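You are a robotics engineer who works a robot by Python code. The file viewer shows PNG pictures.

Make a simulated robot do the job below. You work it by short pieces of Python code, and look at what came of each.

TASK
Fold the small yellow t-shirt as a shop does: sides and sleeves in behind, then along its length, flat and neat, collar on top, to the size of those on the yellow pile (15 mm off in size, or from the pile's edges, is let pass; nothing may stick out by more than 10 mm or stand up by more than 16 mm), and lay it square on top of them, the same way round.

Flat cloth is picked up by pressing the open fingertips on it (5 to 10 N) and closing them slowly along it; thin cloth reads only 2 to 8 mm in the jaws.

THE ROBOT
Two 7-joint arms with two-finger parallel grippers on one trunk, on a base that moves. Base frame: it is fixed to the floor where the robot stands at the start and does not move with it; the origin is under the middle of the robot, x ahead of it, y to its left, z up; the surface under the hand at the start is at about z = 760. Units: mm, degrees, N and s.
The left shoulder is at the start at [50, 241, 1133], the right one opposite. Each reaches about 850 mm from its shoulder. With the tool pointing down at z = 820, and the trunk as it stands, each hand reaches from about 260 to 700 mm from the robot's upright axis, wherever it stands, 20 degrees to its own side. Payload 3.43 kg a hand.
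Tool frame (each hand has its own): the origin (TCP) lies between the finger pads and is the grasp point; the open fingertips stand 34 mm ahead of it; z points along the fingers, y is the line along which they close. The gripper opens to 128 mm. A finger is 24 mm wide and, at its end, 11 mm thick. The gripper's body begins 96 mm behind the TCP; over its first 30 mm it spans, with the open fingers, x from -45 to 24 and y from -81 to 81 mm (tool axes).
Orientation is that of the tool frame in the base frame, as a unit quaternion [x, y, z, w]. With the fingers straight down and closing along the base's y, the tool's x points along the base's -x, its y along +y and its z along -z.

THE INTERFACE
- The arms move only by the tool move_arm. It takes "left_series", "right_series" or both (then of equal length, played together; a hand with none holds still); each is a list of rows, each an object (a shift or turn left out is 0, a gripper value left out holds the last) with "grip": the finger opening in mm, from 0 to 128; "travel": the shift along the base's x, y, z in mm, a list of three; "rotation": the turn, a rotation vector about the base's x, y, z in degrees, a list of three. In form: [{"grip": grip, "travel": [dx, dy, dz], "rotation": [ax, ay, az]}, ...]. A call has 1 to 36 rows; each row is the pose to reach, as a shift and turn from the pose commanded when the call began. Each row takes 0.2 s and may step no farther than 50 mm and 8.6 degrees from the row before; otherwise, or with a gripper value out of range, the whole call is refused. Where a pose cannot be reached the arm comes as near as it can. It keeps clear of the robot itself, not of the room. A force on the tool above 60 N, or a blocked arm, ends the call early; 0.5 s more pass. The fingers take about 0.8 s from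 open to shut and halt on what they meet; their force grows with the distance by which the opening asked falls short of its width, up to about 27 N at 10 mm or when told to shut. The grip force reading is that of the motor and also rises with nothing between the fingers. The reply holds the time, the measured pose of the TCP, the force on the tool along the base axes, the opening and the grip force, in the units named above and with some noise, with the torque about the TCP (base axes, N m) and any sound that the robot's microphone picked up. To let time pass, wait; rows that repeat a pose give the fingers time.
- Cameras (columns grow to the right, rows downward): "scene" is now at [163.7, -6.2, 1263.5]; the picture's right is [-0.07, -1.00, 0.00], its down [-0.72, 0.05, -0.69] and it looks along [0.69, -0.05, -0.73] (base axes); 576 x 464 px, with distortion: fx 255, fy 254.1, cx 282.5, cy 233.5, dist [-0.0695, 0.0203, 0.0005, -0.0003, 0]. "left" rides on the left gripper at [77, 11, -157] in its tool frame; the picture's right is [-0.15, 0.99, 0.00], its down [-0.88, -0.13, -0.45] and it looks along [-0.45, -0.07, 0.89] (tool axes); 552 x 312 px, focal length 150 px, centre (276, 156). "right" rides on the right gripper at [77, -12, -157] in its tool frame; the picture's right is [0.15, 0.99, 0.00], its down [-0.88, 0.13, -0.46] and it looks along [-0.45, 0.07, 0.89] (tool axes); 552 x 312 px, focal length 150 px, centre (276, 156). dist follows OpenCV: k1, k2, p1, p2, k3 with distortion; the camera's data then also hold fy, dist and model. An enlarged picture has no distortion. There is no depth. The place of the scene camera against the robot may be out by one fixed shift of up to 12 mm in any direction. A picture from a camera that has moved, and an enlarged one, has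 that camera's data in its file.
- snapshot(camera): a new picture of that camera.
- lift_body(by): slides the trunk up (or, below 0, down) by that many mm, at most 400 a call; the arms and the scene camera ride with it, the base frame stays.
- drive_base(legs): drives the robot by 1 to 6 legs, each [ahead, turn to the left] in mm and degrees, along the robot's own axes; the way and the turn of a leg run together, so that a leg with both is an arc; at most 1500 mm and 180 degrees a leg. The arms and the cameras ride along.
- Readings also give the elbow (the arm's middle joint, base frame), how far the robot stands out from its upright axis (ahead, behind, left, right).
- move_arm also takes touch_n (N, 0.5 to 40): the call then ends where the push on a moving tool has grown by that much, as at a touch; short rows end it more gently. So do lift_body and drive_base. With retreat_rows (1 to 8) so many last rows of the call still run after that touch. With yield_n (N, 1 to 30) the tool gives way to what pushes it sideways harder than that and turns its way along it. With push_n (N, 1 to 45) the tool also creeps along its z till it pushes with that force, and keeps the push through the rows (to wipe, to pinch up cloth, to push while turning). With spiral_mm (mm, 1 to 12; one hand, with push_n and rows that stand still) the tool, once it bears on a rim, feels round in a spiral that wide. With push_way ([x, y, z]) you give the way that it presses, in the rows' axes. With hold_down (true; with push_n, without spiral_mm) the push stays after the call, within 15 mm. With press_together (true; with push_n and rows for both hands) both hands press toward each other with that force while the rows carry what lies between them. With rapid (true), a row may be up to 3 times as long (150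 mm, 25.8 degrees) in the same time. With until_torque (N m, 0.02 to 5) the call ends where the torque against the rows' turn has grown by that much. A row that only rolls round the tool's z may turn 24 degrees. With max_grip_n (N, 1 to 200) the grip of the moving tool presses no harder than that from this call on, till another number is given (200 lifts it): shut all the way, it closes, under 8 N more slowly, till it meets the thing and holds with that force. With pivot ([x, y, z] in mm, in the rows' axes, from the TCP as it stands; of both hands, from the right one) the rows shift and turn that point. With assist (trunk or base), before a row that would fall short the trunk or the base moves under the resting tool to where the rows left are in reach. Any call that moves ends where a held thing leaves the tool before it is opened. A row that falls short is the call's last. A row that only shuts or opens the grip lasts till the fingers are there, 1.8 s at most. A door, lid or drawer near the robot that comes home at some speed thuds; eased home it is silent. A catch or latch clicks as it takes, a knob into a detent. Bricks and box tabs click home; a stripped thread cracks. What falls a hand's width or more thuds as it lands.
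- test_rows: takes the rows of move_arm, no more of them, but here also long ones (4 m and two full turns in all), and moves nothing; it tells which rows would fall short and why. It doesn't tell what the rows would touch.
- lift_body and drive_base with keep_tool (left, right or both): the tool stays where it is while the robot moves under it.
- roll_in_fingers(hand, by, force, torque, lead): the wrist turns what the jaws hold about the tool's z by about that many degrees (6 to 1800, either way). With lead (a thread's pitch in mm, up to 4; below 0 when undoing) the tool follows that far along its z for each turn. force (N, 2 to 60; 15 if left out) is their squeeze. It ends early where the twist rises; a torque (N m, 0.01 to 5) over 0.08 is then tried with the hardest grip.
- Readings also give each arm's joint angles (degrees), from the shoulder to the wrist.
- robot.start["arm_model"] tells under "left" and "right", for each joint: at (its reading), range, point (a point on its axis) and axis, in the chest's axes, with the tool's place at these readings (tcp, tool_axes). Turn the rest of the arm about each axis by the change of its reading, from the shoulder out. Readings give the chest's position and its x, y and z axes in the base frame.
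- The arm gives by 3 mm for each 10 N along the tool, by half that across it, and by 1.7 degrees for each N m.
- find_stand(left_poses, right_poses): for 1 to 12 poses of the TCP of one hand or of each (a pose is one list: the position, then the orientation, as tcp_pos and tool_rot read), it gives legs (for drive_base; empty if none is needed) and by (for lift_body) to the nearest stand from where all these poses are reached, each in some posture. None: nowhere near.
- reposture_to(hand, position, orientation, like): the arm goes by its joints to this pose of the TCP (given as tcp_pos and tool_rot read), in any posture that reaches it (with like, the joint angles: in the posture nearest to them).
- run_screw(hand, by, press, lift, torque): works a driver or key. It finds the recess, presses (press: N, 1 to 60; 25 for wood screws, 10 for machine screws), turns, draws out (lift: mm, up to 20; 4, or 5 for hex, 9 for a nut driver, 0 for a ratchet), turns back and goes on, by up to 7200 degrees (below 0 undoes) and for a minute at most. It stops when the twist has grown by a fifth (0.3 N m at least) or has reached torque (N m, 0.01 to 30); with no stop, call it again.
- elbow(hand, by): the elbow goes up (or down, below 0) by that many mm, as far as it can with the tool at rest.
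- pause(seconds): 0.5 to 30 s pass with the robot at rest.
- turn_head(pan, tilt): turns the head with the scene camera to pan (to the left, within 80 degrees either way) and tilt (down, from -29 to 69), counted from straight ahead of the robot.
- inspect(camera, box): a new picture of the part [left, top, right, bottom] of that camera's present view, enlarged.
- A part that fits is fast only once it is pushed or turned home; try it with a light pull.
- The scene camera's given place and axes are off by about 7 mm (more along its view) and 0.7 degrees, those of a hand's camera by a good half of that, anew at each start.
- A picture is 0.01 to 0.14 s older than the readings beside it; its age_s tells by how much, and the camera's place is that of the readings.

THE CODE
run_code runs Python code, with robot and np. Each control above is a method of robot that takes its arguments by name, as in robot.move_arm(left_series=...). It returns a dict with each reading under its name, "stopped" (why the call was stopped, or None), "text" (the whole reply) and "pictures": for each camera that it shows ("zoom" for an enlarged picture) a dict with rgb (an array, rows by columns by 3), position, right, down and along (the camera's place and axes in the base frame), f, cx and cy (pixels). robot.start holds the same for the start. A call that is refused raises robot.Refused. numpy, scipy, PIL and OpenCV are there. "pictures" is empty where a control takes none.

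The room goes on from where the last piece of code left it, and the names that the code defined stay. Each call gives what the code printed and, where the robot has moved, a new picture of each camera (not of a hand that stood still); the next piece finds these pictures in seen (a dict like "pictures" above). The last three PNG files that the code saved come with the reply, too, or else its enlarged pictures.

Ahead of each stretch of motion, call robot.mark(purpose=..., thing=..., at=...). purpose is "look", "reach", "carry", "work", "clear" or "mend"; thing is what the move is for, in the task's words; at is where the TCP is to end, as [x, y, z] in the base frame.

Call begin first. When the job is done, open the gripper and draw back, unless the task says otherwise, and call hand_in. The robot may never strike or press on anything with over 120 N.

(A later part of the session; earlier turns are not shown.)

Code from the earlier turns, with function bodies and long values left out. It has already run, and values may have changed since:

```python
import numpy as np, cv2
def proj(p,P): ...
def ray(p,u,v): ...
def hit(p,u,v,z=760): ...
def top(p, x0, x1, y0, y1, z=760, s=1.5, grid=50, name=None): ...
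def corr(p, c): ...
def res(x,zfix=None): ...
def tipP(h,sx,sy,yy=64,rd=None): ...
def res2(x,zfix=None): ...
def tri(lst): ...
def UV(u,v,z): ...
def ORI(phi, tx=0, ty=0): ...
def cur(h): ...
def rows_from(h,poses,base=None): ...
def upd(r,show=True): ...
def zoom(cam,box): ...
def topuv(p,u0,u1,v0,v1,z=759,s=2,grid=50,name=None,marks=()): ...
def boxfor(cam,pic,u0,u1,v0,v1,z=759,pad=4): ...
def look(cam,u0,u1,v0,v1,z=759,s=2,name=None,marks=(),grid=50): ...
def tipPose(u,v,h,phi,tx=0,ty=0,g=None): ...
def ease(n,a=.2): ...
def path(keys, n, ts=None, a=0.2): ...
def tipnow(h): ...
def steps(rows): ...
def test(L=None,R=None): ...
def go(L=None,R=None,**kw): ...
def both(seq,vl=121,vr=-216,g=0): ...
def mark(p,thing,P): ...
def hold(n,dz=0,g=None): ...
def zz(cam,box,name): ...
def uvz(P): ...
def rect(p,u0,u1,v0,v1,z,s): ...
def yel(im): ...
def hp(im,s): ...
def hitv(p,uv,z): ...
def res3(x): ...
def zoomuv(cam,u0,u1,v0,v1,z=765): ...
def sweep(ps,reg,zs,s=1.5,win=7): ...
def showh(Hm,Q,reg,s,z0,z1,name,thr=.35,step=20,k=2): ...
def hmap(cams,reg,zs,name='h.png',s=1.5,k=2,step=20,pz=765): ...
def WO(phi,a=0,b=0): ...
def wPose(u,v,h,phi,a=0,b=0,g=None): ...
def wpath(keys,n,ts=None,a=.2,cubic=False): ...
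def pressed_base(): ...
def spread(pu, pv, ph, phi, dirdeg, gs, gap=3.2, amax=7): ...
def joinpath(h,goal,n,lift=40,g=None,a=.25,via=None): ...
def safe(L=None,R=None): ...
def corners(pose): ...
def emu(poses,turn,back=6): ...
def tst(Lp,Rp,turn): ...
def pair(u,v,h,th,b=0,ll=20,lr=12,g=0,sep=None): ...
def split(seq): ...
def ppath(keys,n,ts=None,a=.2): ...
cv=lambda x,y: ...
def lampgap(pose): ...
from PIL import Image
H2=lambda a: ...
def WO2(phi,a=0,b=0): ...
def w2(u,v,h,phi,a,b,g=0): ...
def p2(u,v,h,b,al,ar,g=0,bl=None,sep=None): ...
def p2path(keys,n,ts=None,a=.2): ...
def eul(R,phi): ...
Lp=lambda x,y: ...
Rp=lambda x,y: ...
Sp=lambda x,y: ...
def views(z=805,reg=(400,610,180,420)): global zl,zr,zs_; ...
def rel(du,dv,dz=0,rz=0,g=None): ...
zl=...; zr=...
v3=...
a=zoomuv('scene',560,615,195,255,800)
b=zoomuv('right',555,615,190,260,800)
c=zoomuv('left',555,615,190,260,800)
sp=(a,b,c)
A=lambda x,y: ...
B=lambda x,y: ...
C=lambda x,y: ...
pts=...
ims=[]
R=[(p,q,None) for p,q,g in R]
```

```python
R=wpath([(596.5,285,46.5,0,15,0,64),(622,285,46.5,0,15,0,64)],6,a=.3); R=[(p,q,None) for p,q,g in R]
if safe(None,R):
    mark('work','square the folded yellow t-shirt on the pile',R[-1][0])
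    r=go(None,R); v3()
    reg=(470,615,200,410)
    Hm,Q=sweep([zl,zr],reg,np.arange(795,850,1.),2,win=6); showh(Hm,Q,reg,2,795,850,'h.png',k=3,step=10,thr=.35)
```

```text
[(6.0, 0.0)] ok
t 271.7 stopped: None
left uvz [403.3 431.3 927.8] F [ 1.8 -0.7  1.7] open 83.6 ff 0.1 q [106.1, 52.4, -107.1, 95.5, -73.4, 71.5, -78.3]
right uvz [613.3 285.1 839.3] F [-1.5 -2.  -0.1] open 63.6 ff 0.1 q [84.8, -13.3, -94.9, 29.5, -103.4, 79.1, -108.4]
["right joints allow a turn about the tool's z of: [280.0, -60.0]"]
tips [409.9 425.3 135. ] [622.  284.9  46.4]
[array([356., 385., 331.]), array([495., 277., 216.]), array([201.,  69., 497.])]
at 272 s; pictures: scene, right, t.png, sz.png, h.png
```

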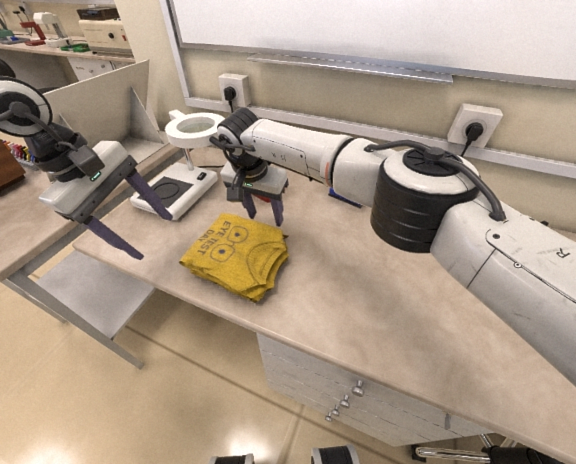

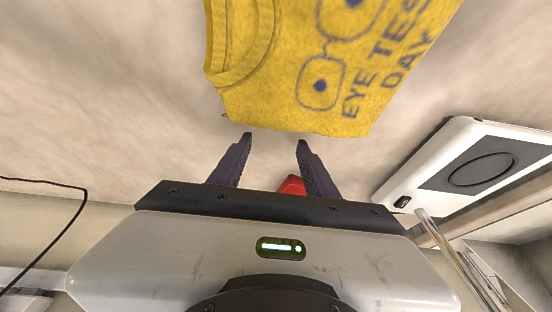

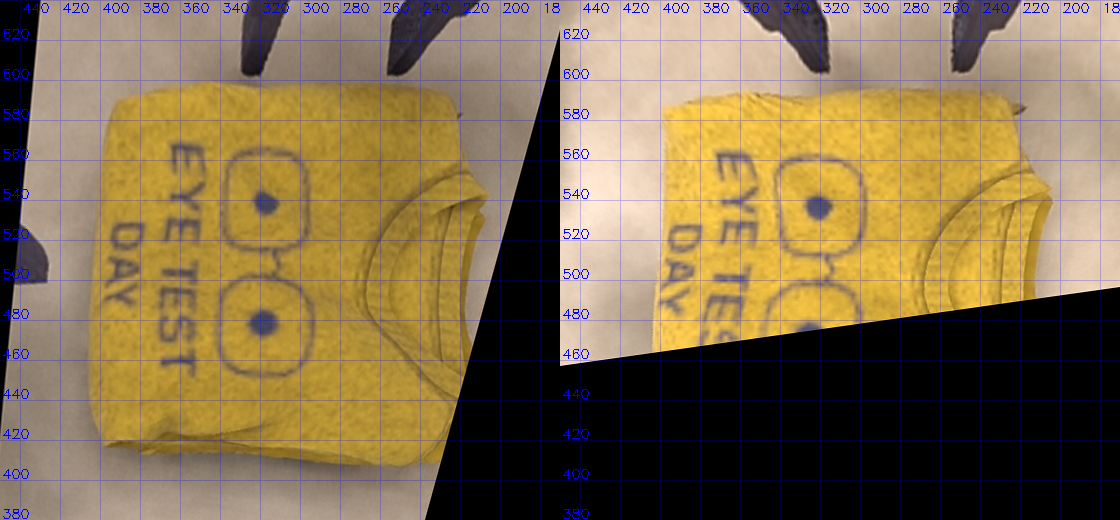

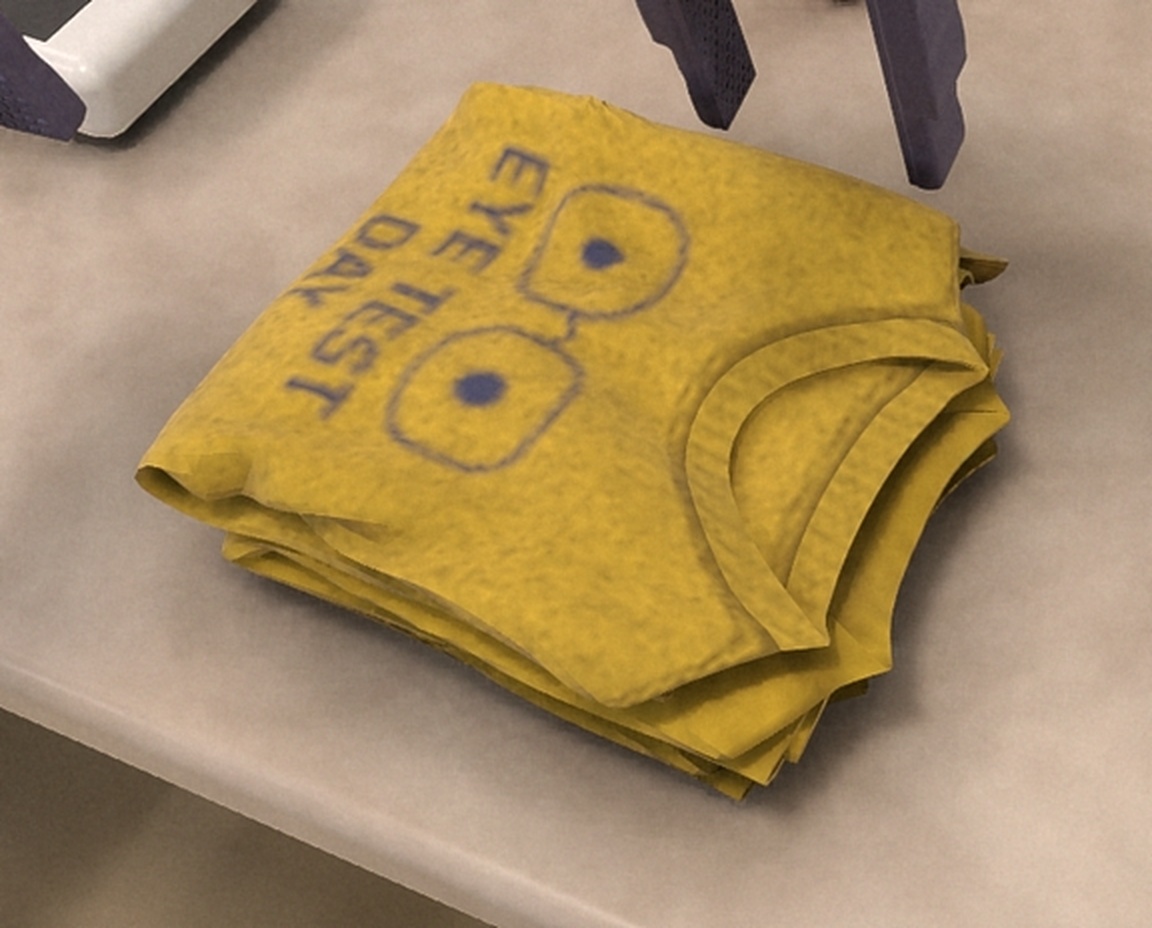

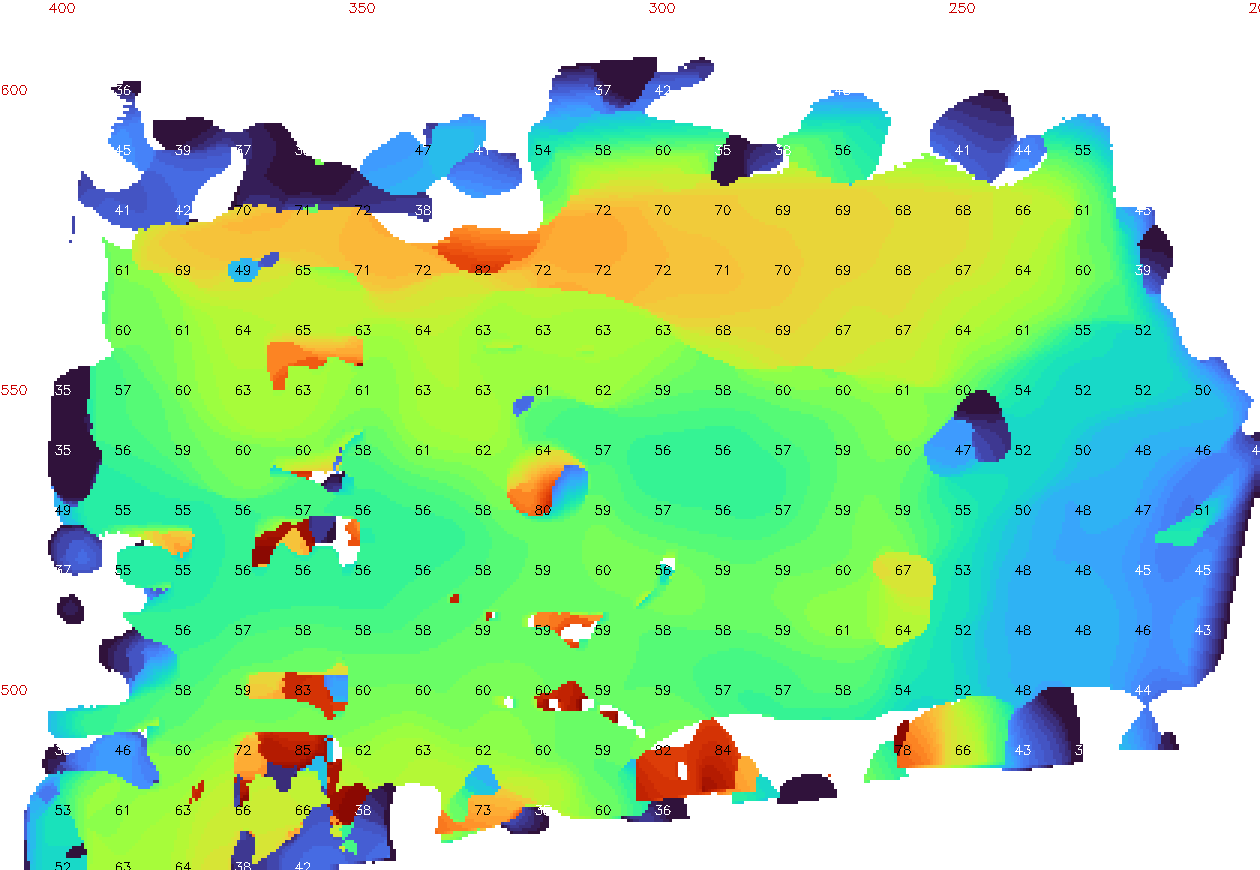

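```python
R=wpath([(622,285,46.5,0,15,0,64),(626,245,48,0,12,0,30),(620,198,45,0,7,0,6),(602,186,40,0,4,0,6),(598,194,39,0,4,0,6)],13,a=.2)
R=[(p,q,g) for p,q,g in R]; R=[(p,q,max(4,64-14*(i+1))) for i,(p,q,g) in enumerate(R)]
if safe(None,R):
    mark('reach','hem corner of the folded yellow t-shirt',R[-1][0])
    r=go(None,R)
    if not r['stopped']:
        R=wpath([(598,194,39,0,4,0,4),(597,215,39,0,4,0,4)],6,a=.3); R=[(p,q,None) for p,q,g in R]
        mark('work','tuck in the hem corner of the yellow t-shirt',R[-1][0])
        r=go(None,R,touch_n=6)
    a=zoomuv('scene',550,625,180,265,800); b=zoomuv('right',550,625,180,265,800)
    Image.fromarray(a['rgb']).resize((1152,928),Image.LANCZOS).save('a.png'); Image.fromarray(b['rgb']).resize((1104,624),Image.LANCZOS).save('b.png')
```

```text
[(12.4, 1.9)] ok
t 274.6 stopped: None
left uvz [403.3 431.3 927.8] F [ 1.5 -0.5  1.7] open 83.6 ff 0.0 q [106.1, 52.4, -107.1, 95.5, -73.4, 71.5, -78.3]
right uvz [595.2 194.3 832.7] F [-1.1 -2.4 -0.1] open 4.8 ff 0.0 q [84.4, 9.8, -92.1, 60.6, -97.2, 84.2, -102.1]
["right joints allow a turn about the tool's z of: [280.0, -70.0]"]
tips [409.9 425.3 135. ] [597.5 194.   38.8]
t 276.1 stopped: None
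left uvz [403.3 431.3 927.8] F [ 1.6 -0.5  1.7] open 83.6 ff 0.1 q [106.1, 52.4, -107.1, 95.5, -73.4, 71.5, -78.3]
right uvz [594.5 215.3 832.4] F [-1.4 -2.2  1.6] open 4.8 ff 0.0 q [84.3, 5.0, -92.0, 53.9, -97.0, 84.1, -104.0]
["right joints allow a turn about the tool's z of: [280.0, -60.0]"]
tips [409.9 425.3 135. ] [596.8 215.1  38.5]
at 276 s; pictures: scene, right, a.png, b.png
```

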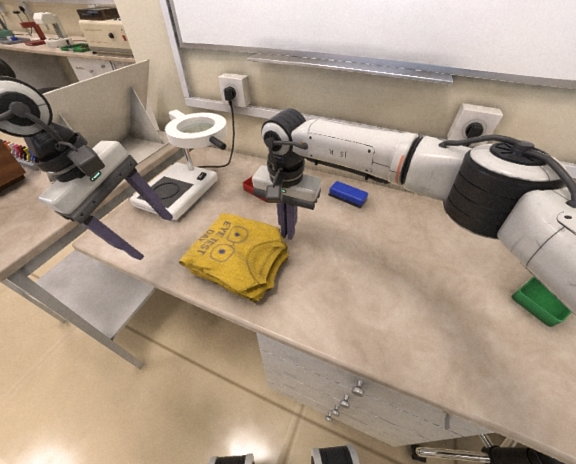

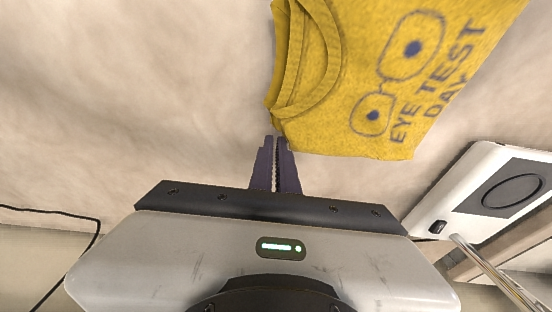

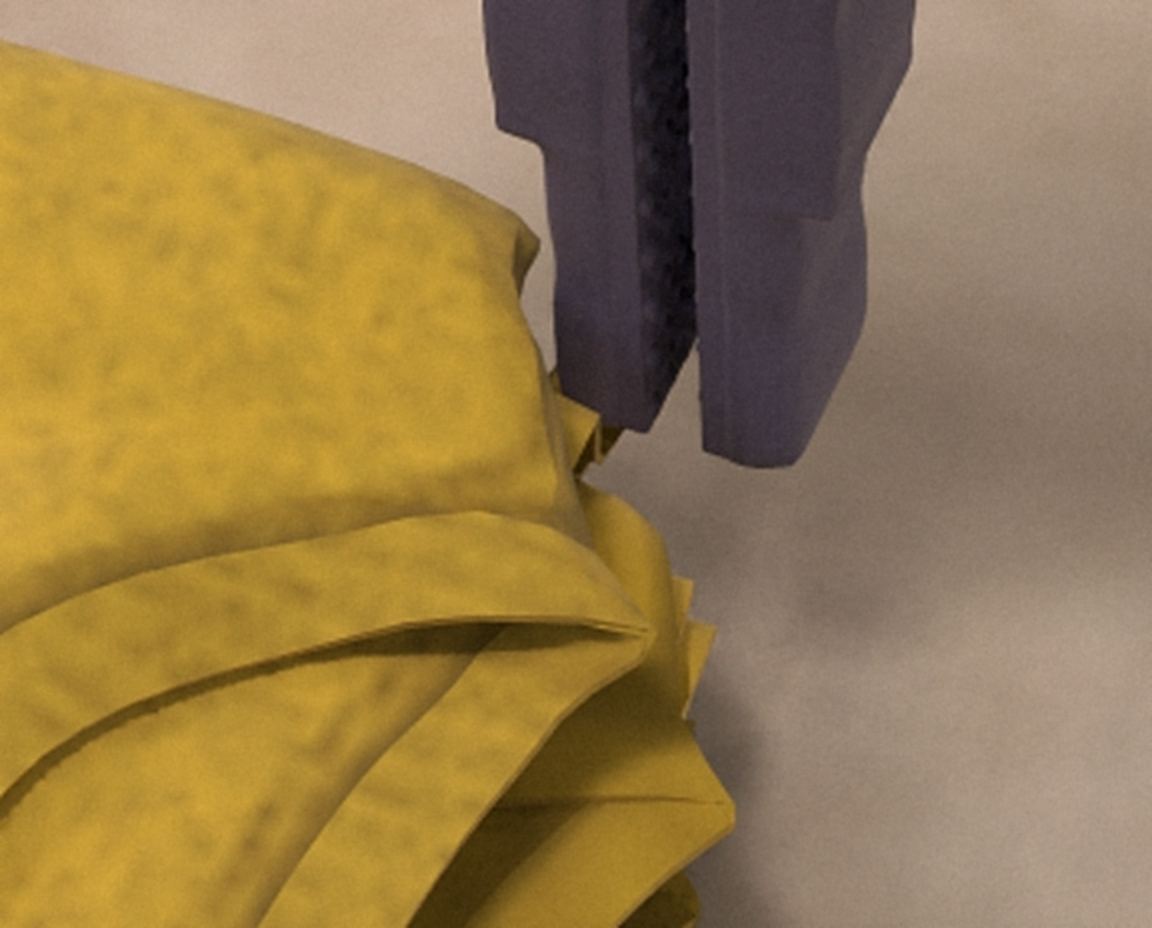

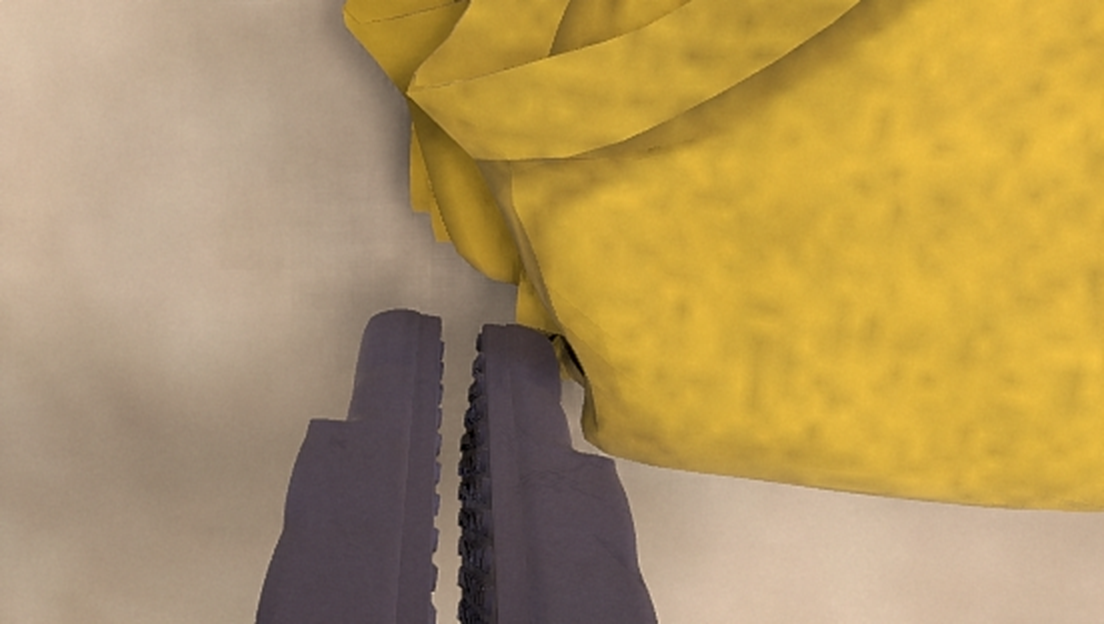

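```python
R=wpath([(597,215,39,0,4,0,4),(600,192,43,0,4,0,4),(600,176,95,0,2,0,50),(590,180,190,0,0,0,100)],13,ts=[0,4,8,13],a=.2)
R=[(p,q,None if i<5 else 100) for i,(p,q,g) in enumerate(R)]
if safe(None,R):
    mark('clear','folded yellow t-shirt',R[-1][0])
    r=go(None,R); v3(815)
    reg=(400,610,190,415)
    Hm,Q=sweep([zl,zr],reg,np.arange(790,845,1.),1.5,win=6); showh(Hm,Q,reg,1.5,790,845,'h.png',k=3,step=12,thr=.35)
```

```text
[(23.7, 0.8)] ok
t 279.2 stopped: None
left uvz [403.4 431.2 927.8] F [ 1.9 -0.2  1.7] open 83.6 ff 0.1 q [106.1, 52.4, -107.1, 95.5, -73.4, 71.5, -78.3]
right uvz [589.9 179.8 983.8] F [-0.6 -0.6 -1.8] open 100.3 ff 0.2 q [97.4, 11.5, -84.8, 60.2, -87.1, 99.6, -104.3]
["right joints allow a turn about the tool's z of: [280.0, -60.0]"]
tips [410.  425.3 135. ] [589.9 179.7 189.8]
[array([356., 385., 331.]), array([510., 171., 386.]), array([201.,  69., 497.])]
at 279 s; pictures: scene, right, t.png, sz.png, h.png
```

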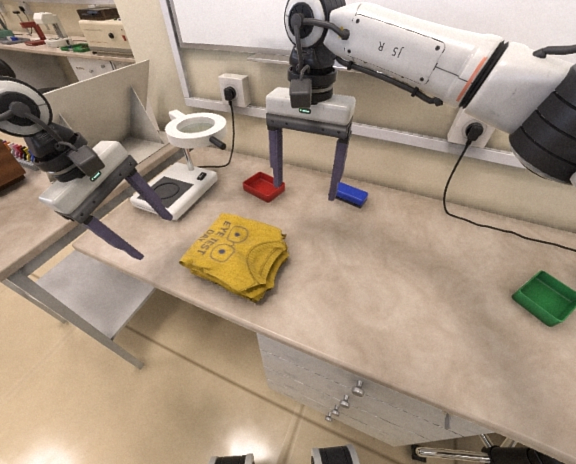

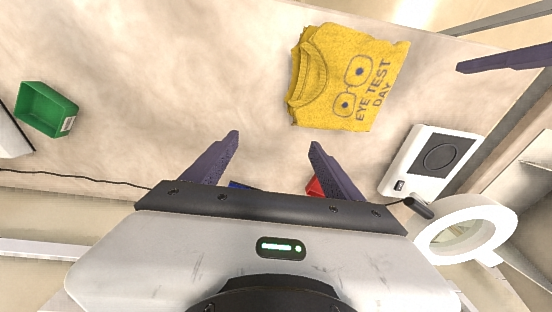

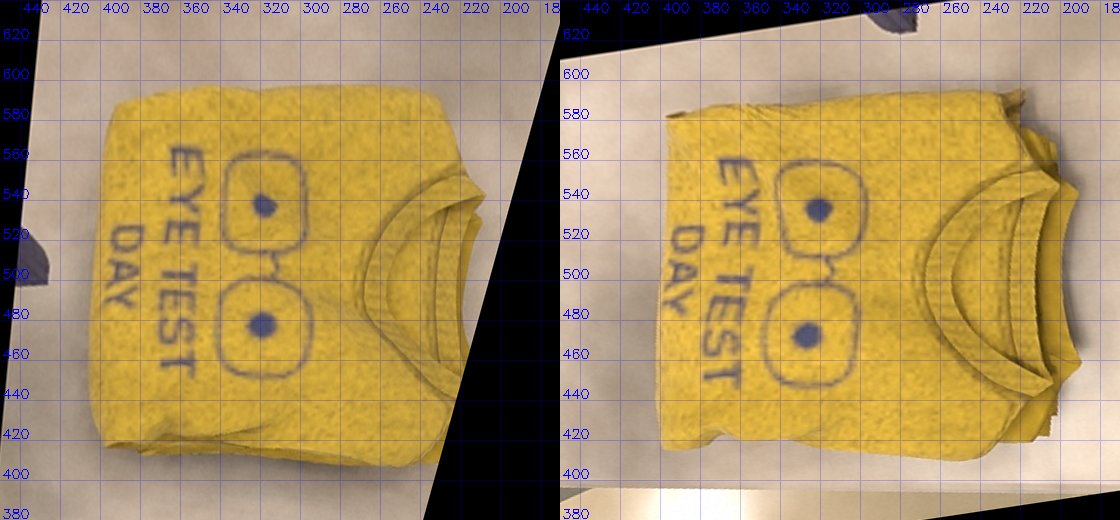

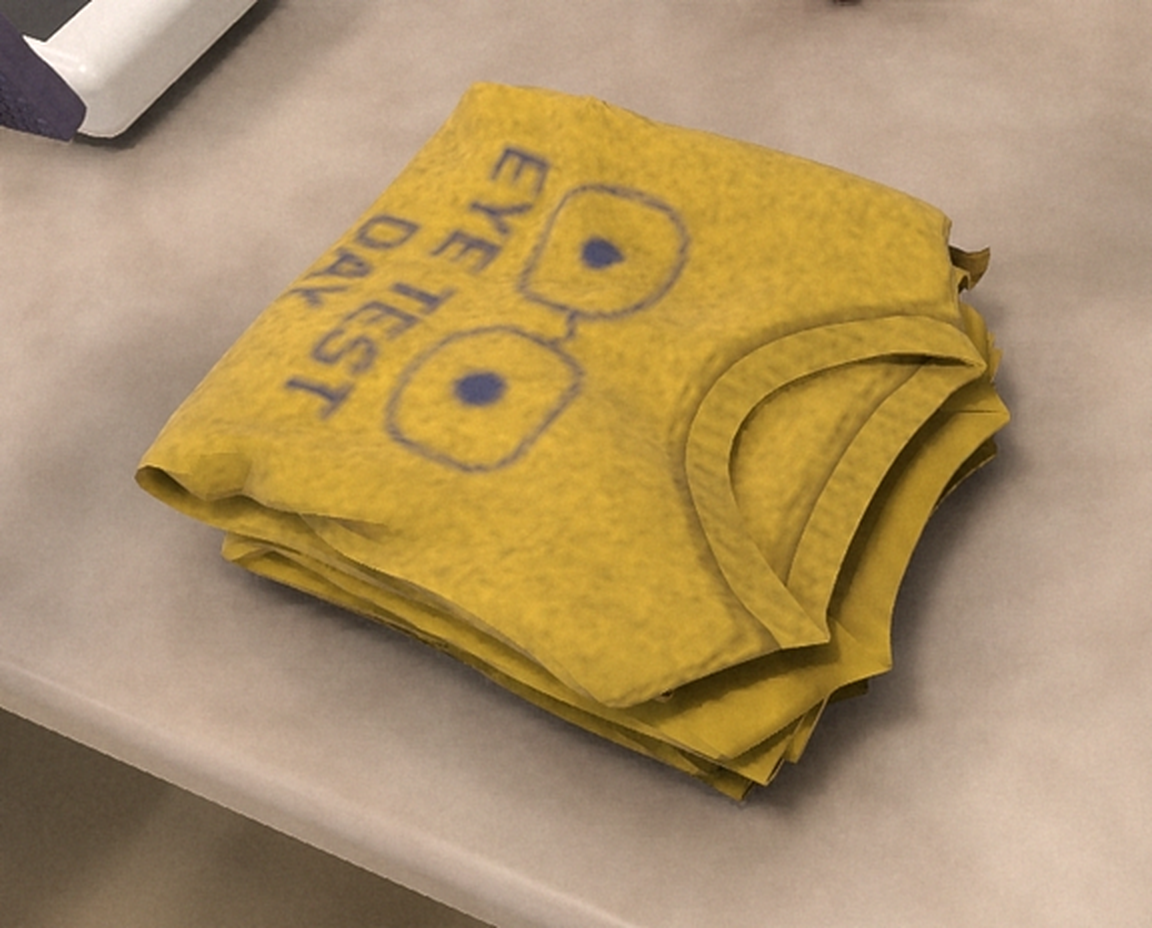

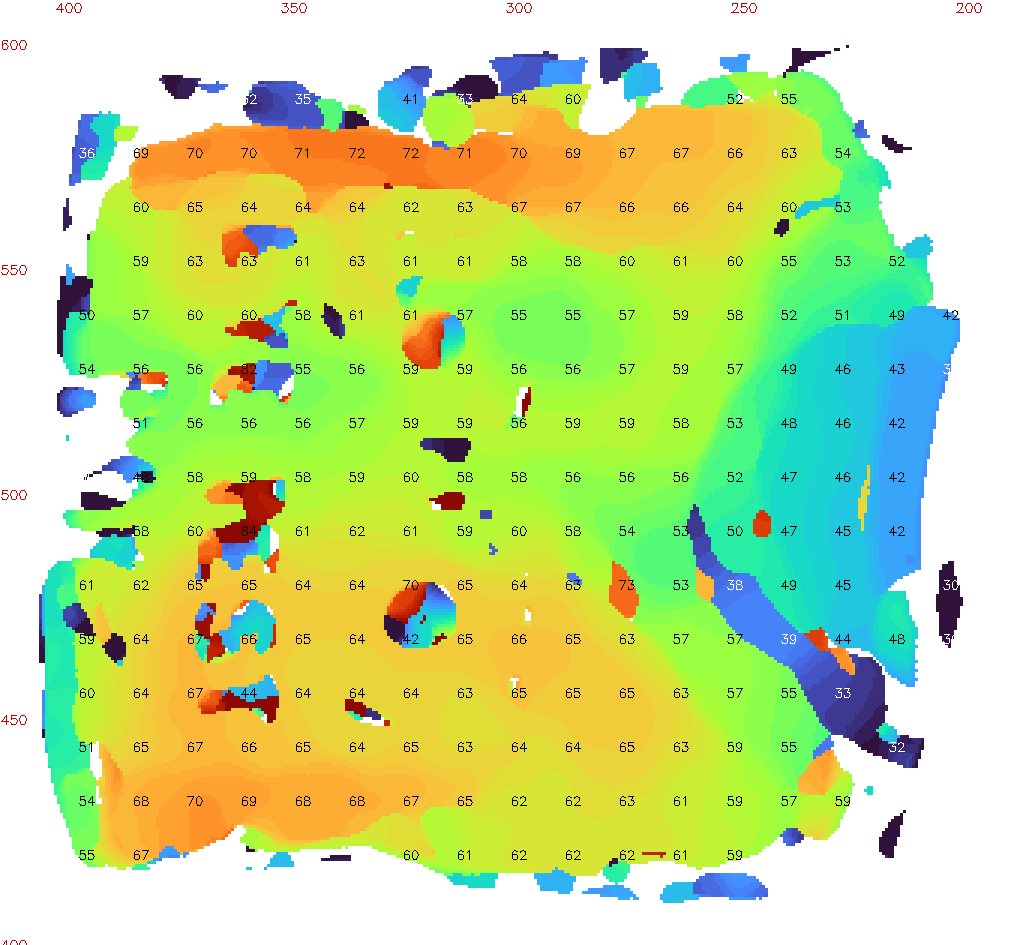

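```python
a=zoomuv('scene',555,615,195,255,800); b=zoomuv('right',560,612,195,255,800)
Image.fromarray(a['rgb']).resize((1152,928),Image.LANCZOS).save('a.png'); Image.fromarray(b['rgb']).resize((1104,624),Image.LANCZOS).save('b.png'); sp=(a,b)
topuv(b,550,620,185,265,z=805,s=8,grid=10,name='t.png');
```

```text
at 279 s; pictures: a.png, b.png, t.png
```

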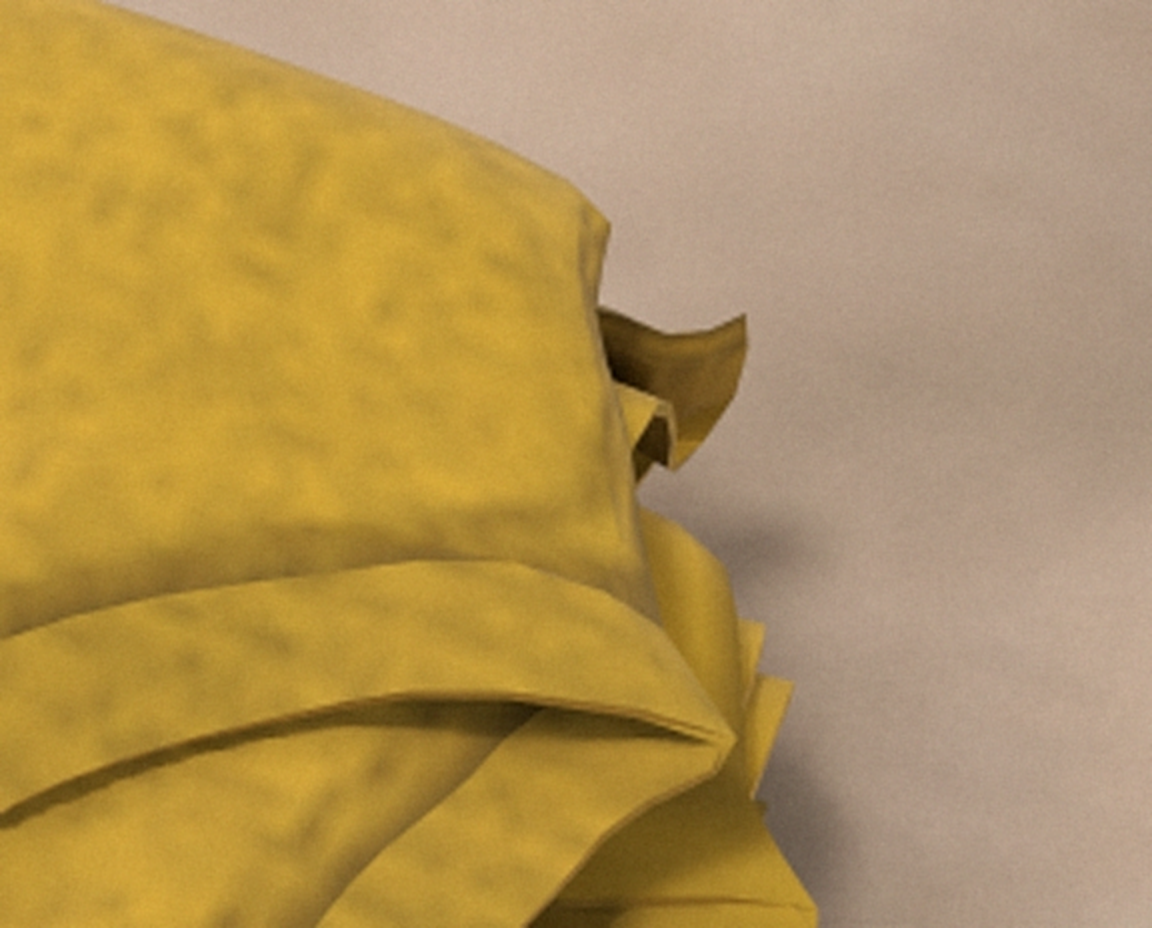

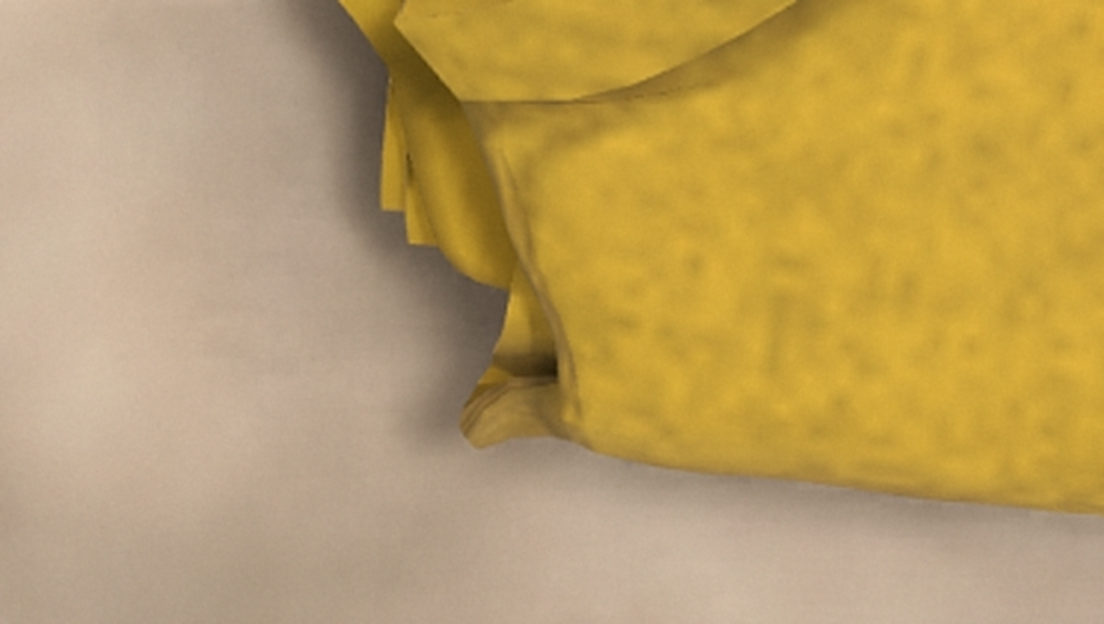

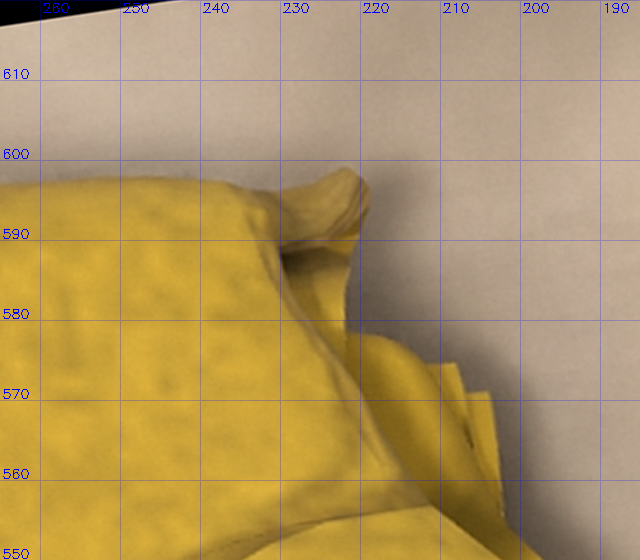

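```python
CMD={'left':None,'right':None}
print(eul(cur('left')[1],90),tipnow('left'))
L1=wpath([(410,425.3,135,90,12,-10,128),(470,385,112,90,4,-4,128),(501,364,84,90,0,0,128),(502,363,50,90,0,0,128)],12,a=.22)
L2=wpath([(502,363,50,90,0,0,128),(502,361,76,90,0,0,128),(503,341,86,90,0,0,128),(504,321,76,90,0,0,128),(504,319,50,90,0,0,128)],11,a=.25)
L3=wpath([(504,319,50,90,0,0,128),(503,320,78,90,0,0,128),(470,330,108,90,3,-3,128),(420,335,118,90,6,-5,128)],9,a=.25)
L=L1+L1[-1:]+L2+L2[-1:]+L3
L=[(p,q,128) for p,q,g in L]
print(len(L),min(lampgap(p) for p in L))
if safe(L,None):
    mark('work','smooth the folded yellow t-shirt',L2[-1][0])
    r=go(L,None); v3(815)
    reg=(400,610,190,415)
    Hm,Q=sweep([zl,zr],reg,np.arange(790,845,1.),1.5,win=6); showh(Hm,Q,reg,1.5,790,845,'h.png',k=3,step=12,thr=.35)
```

```text
[-10.4 -11.3  -2.4] [409.99009092 425.25549132 134.99663564]
34 37.0
[(21.1, 2.6)] ok
t 286.5 stopped: None
left uvz [416.1 338.  912.2] F [ 1.3 -0.6  1. ] open 127.6 ff 0.0 q [107.1, 38.2, -109.2, 100.6, -77.3, 71.8, -58.1]
right uvz [590.1 179.8 983.7] F [-0.8  0.2 -0.9] open 100.3 ff 0.1 q [97.4, 11.5, -84.8, 60.2, -87.1, 99.6, -104.3]
["left joints allow a turn about the tool's z of: [110.0, -240.0]"]
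tips [419.7 335.2 118.5] [590.  179.6 189.7]
[array([386., 276., 314.]), array([510., 171., 386.]), array([201.,  69., 497.])]
at 286 s; pictures: scene, left, t.png, sz.png, h.png
```

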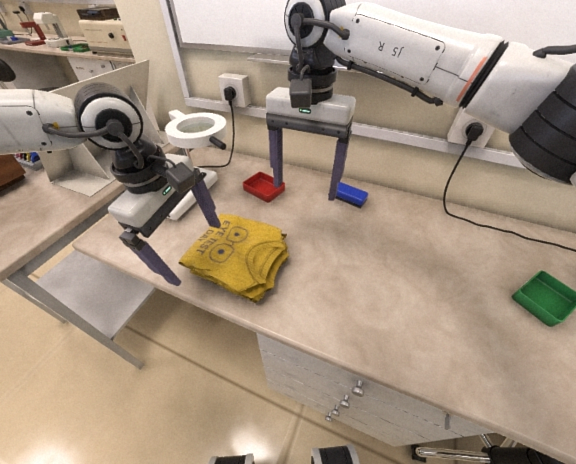

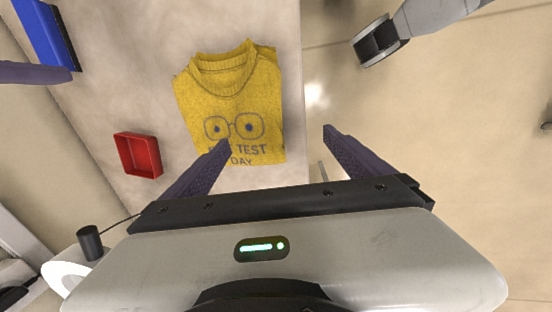

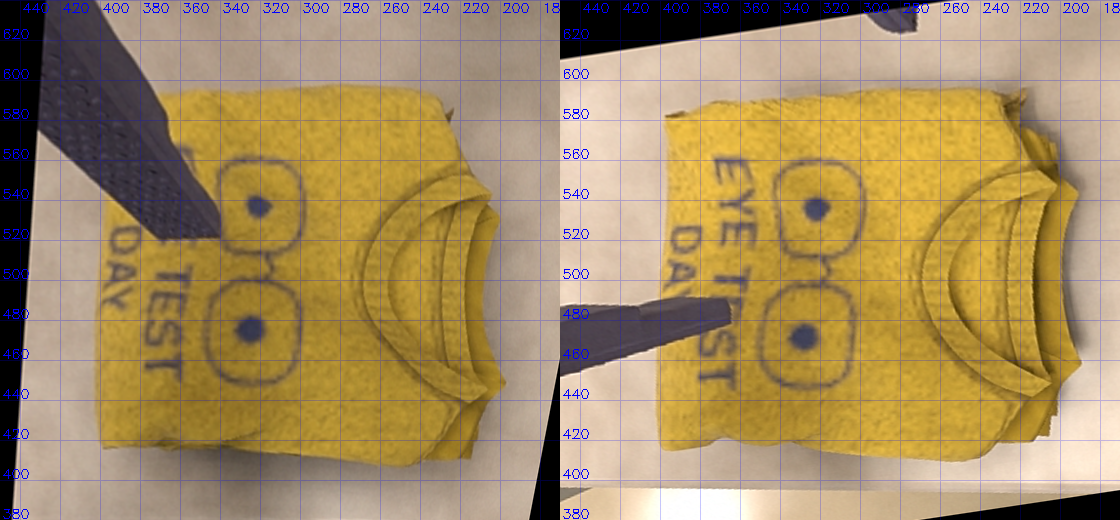

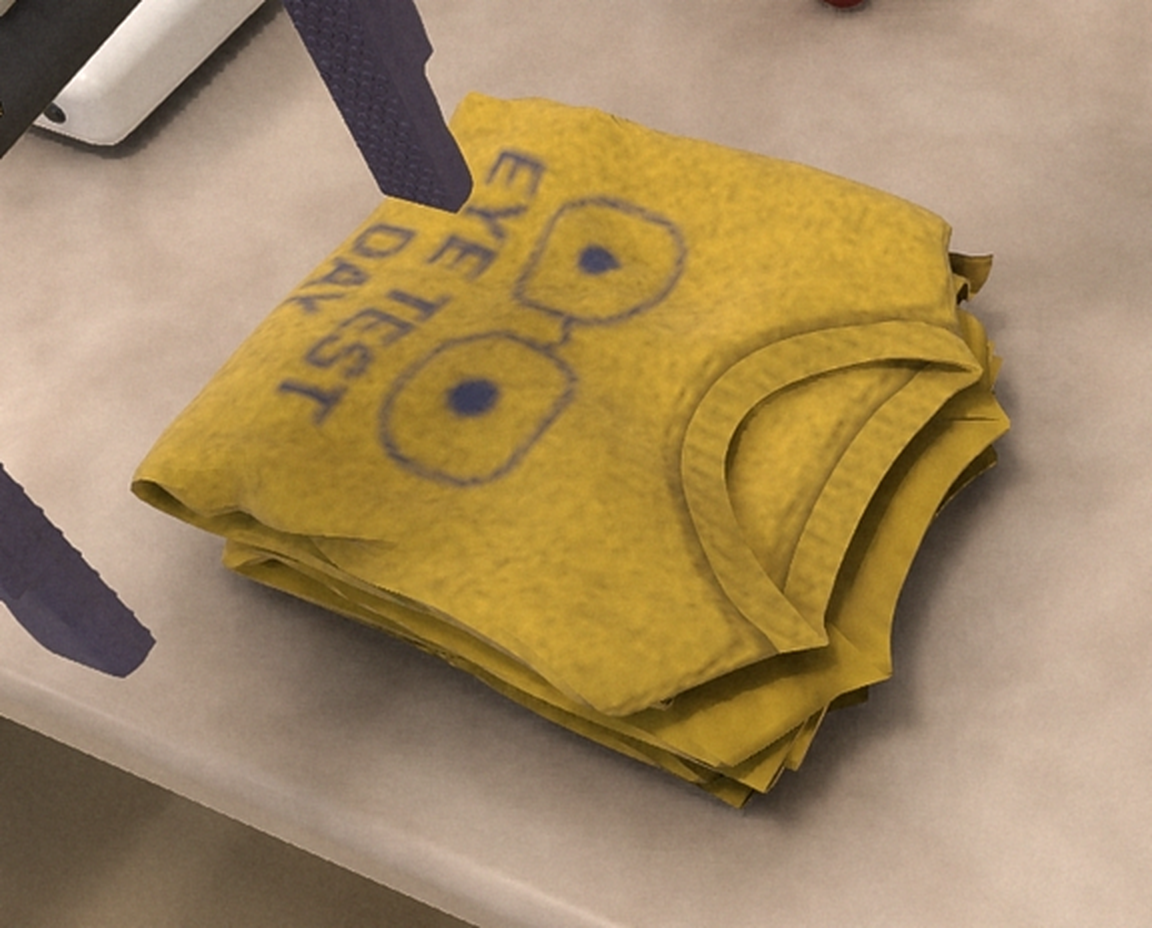

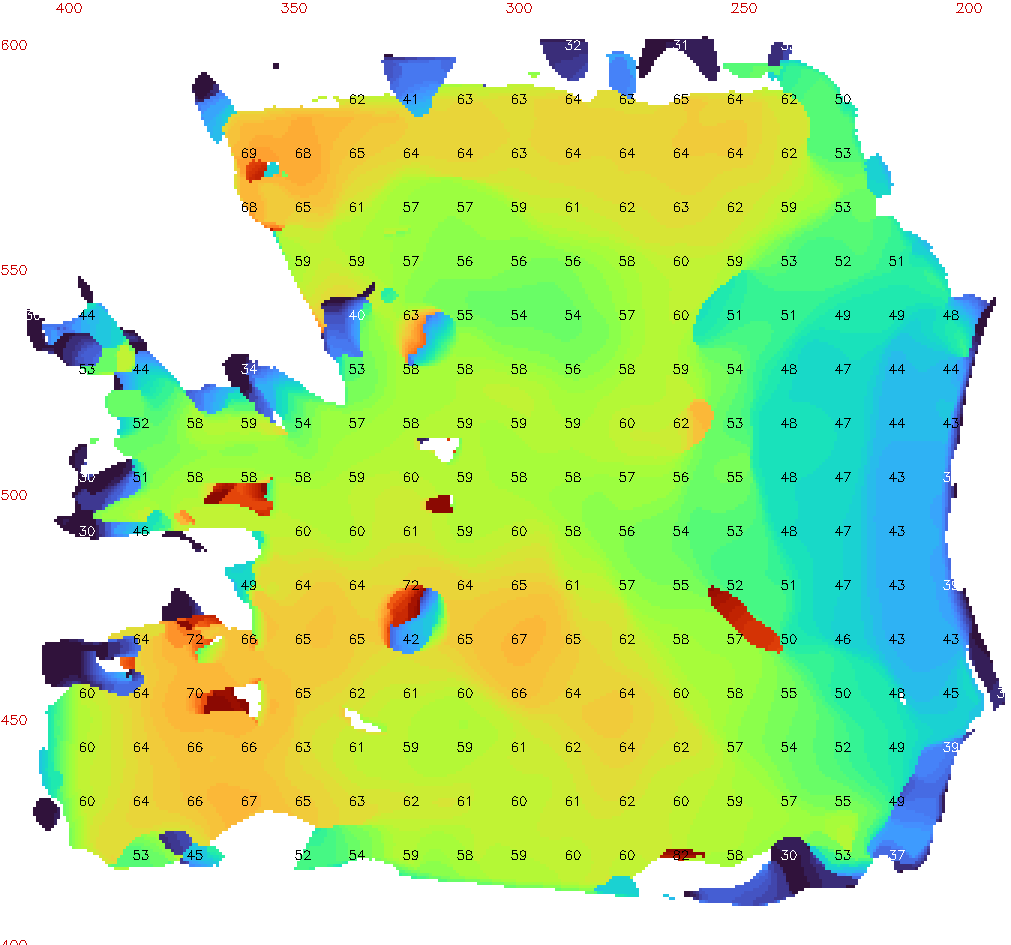

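```python
La=wpath([(420,335,118,90,6,-5,128),(385,285,104,90,-2,-2,60),(375,260,76,90,-7,0,32),(375,258,48,90,-8,0,30)],14,a=.2)
Ra=wpath([(590,179.7,189.8,0,0,0,100),(615,215,125,-7,4,0,55),(625,241,72,-13,5,0,38),(623,243,39.5,-14,4,0,36)],14,a=.2)
La=[(p,q,30) for p,q,g in La]; Ra=[(p,q,36) for p,q,g in Ra]
Lb=wpath([(375,258,48,90,-8,0,30),(401,258,48,90,-8,0,30)],7,a=.3); Rb=wpath([(623,243,39.5,-14,4,0,36),(597,243,39.5,-14,2,0,36)],7,a=.3)
Lb=[(p,q,None) for p,q,g in Lb]; Rb=[(p,q,None) for p,q,g in Rb]
print(min(lampgap(p) for p in Ra))
if safe(La+Lb,Ra+Rb):
    mark('reach','sides of the folded yellow t-shirt',La[-1][0])
    r=go(La,Ra)
    if not r['stopped']:
        mark('work','square the folded yellow t-shirt on the pile',Lb[-1][0])
        r=go(Lb,Rb,touch_n=8)
    v3(815)
```

```text
59.0
[(13.0, 1.9), (15.7, 1.8)] ok
t 289.7 stopped: None
left uvz [379.6 258.2 842.3] F [-0.1 -0.9  2.3] open 30.0 ff 0.2 q [101.6, 22.0, -113.7, 99.2, -76.0, 75.1, -44.8]
right uvz [620.4 243.8 833.5] F [-0.3 -1.1 -1.5] open 35.9 ff 0.0 q [84.4, -6.4, -91.5, 30.5, -95.7, 83.1, -101.6]
["left joints allow a turn about the tool's z of: [120.0, -230.0]", "right joints allow a turn about the tool's z of: [270.0, -70.0]"]
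tips [374.8 258.3  48.6] [622.7 243.7  39.6]
t 291.5 stopped: None
left uvz [405.2 258.6 842.3] F [ 0.1 -1.   0.5] open 30.0 ff 0.1 q [100.3, 18.9, -112.8, 92.3, -75.0, 76.5, -48.2]
right uvz [595.7 243.4 833.6] F [-1.  -1.5  1.4] open 35.9 ff 0.1 q [84.3, -3.1, -91.1, 39.7, -95.0, 84.4, -96.2]
["left joints allow a turn about the tool's z of: [120.0, -240.0]", "right joints allow a turn about the tool's z of: [270.0, -70.0]"]
tips [400.4 258.8  48.6] [596.9 243.4  39.6]
[array([414., 183., 241.]), array([511., 254., 233.]), array([201.,  69., 496.])]
at 292 s; pictures: scene, right, left, t.png, sz.png
```

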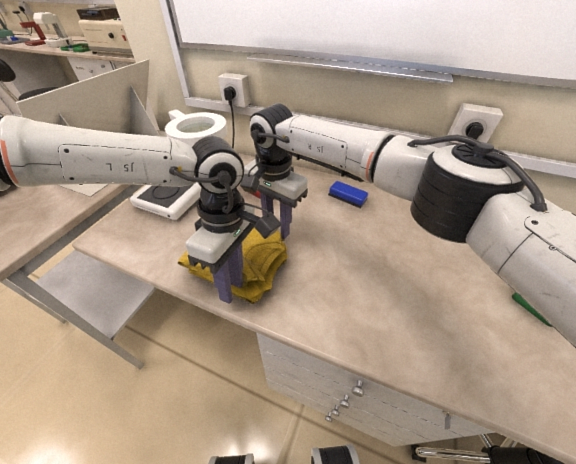

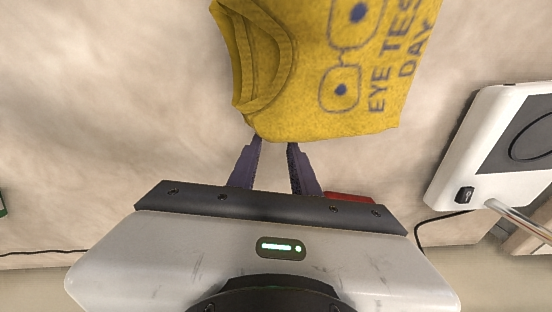

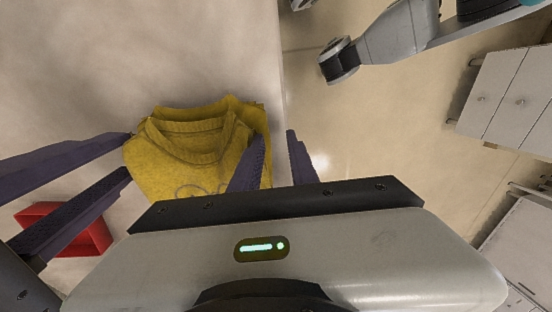

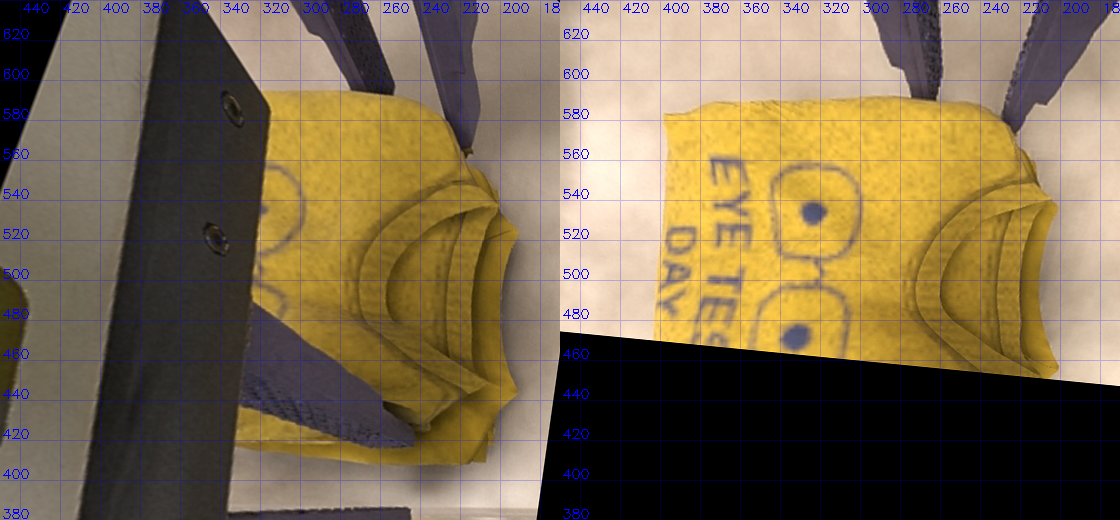

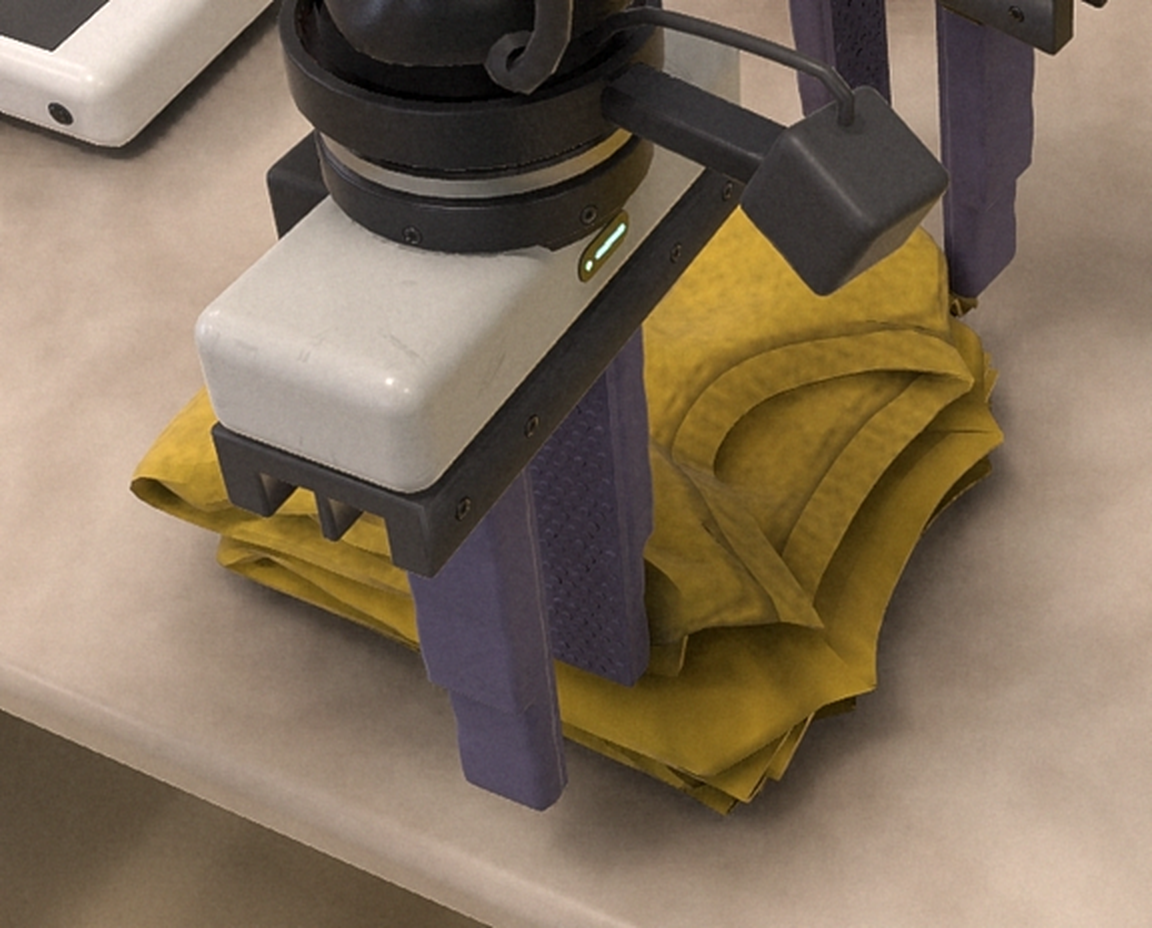

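```python
L=wpath([(401,258,48,90,-8,0,30),(374,258,52,90,-7,0,30),(366,280,100,90,0,-3,60),(385,350,140,90,7,-7,90),(400,420,150,90,11,-10,100)],17,ts=[0,5,9,13,17],a=.2)
R=wpath([(597,243,39.5,-14,2,0,36),(622,243,43,-14,4,0,36),(624,228,100,-9,4,0,60),(603,195,165,-3,1,0,90),(590,180,190,0,0,0,100)],17,ts=[0,5,10,14.5,17],a=.2)
L=[(p,q,None if i<7 else 100) for i,(p,q,g) in enumerate(L)]; R=[(p,q,None if i<9 else 100) for i,(p,q,g) in enumerate(R)]
if safe(L,R):
    mark('clear','folded yellow t-shirt',L[-1][0])
    r=go(L,R); v3(815)
    reg=(400,610,190,415)
    Hm,Q=sweep([zl,zr],reg,np.arange(790,845,1.),1.5,win=6); showh(Hm,Q,reg,1.5,790,845,'h.png',k=3,step=12,thr=.35)
```

```text
[(29.3, 2.9), (22.8, 2.0)] ok
t 298.4 stopped: None
left uvz [393.7 426.  943.3] F [ 0.5 -1.1  2.6] open 100.3 ff 0.0 q [108.9, 53.3, -107.7, 97.8, -72.4, 73.1, -76.4]
right uvz [589.5 180.3 984.3] F [-1.9  0.3  0.2] open 100.3 ff 0.0 q [97.5, 11.7, -84.8, 60.6, -86.9, 99.3, -103.8]
["left joints allow a turn about the tool's z of: [90.0, -260.0]", "right joints allow a turn about the tool's z of: [280.0, -60.0]"]
tips [400.1 420.1 150.4] [589.6 180.3 190.3]
[array([348., 379., 346.]), array([510., 171., 386.]), array([201.,  69., 497.])]
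at 298 s; pictures: scene, right, left, t.png, sz.png, h.png
```

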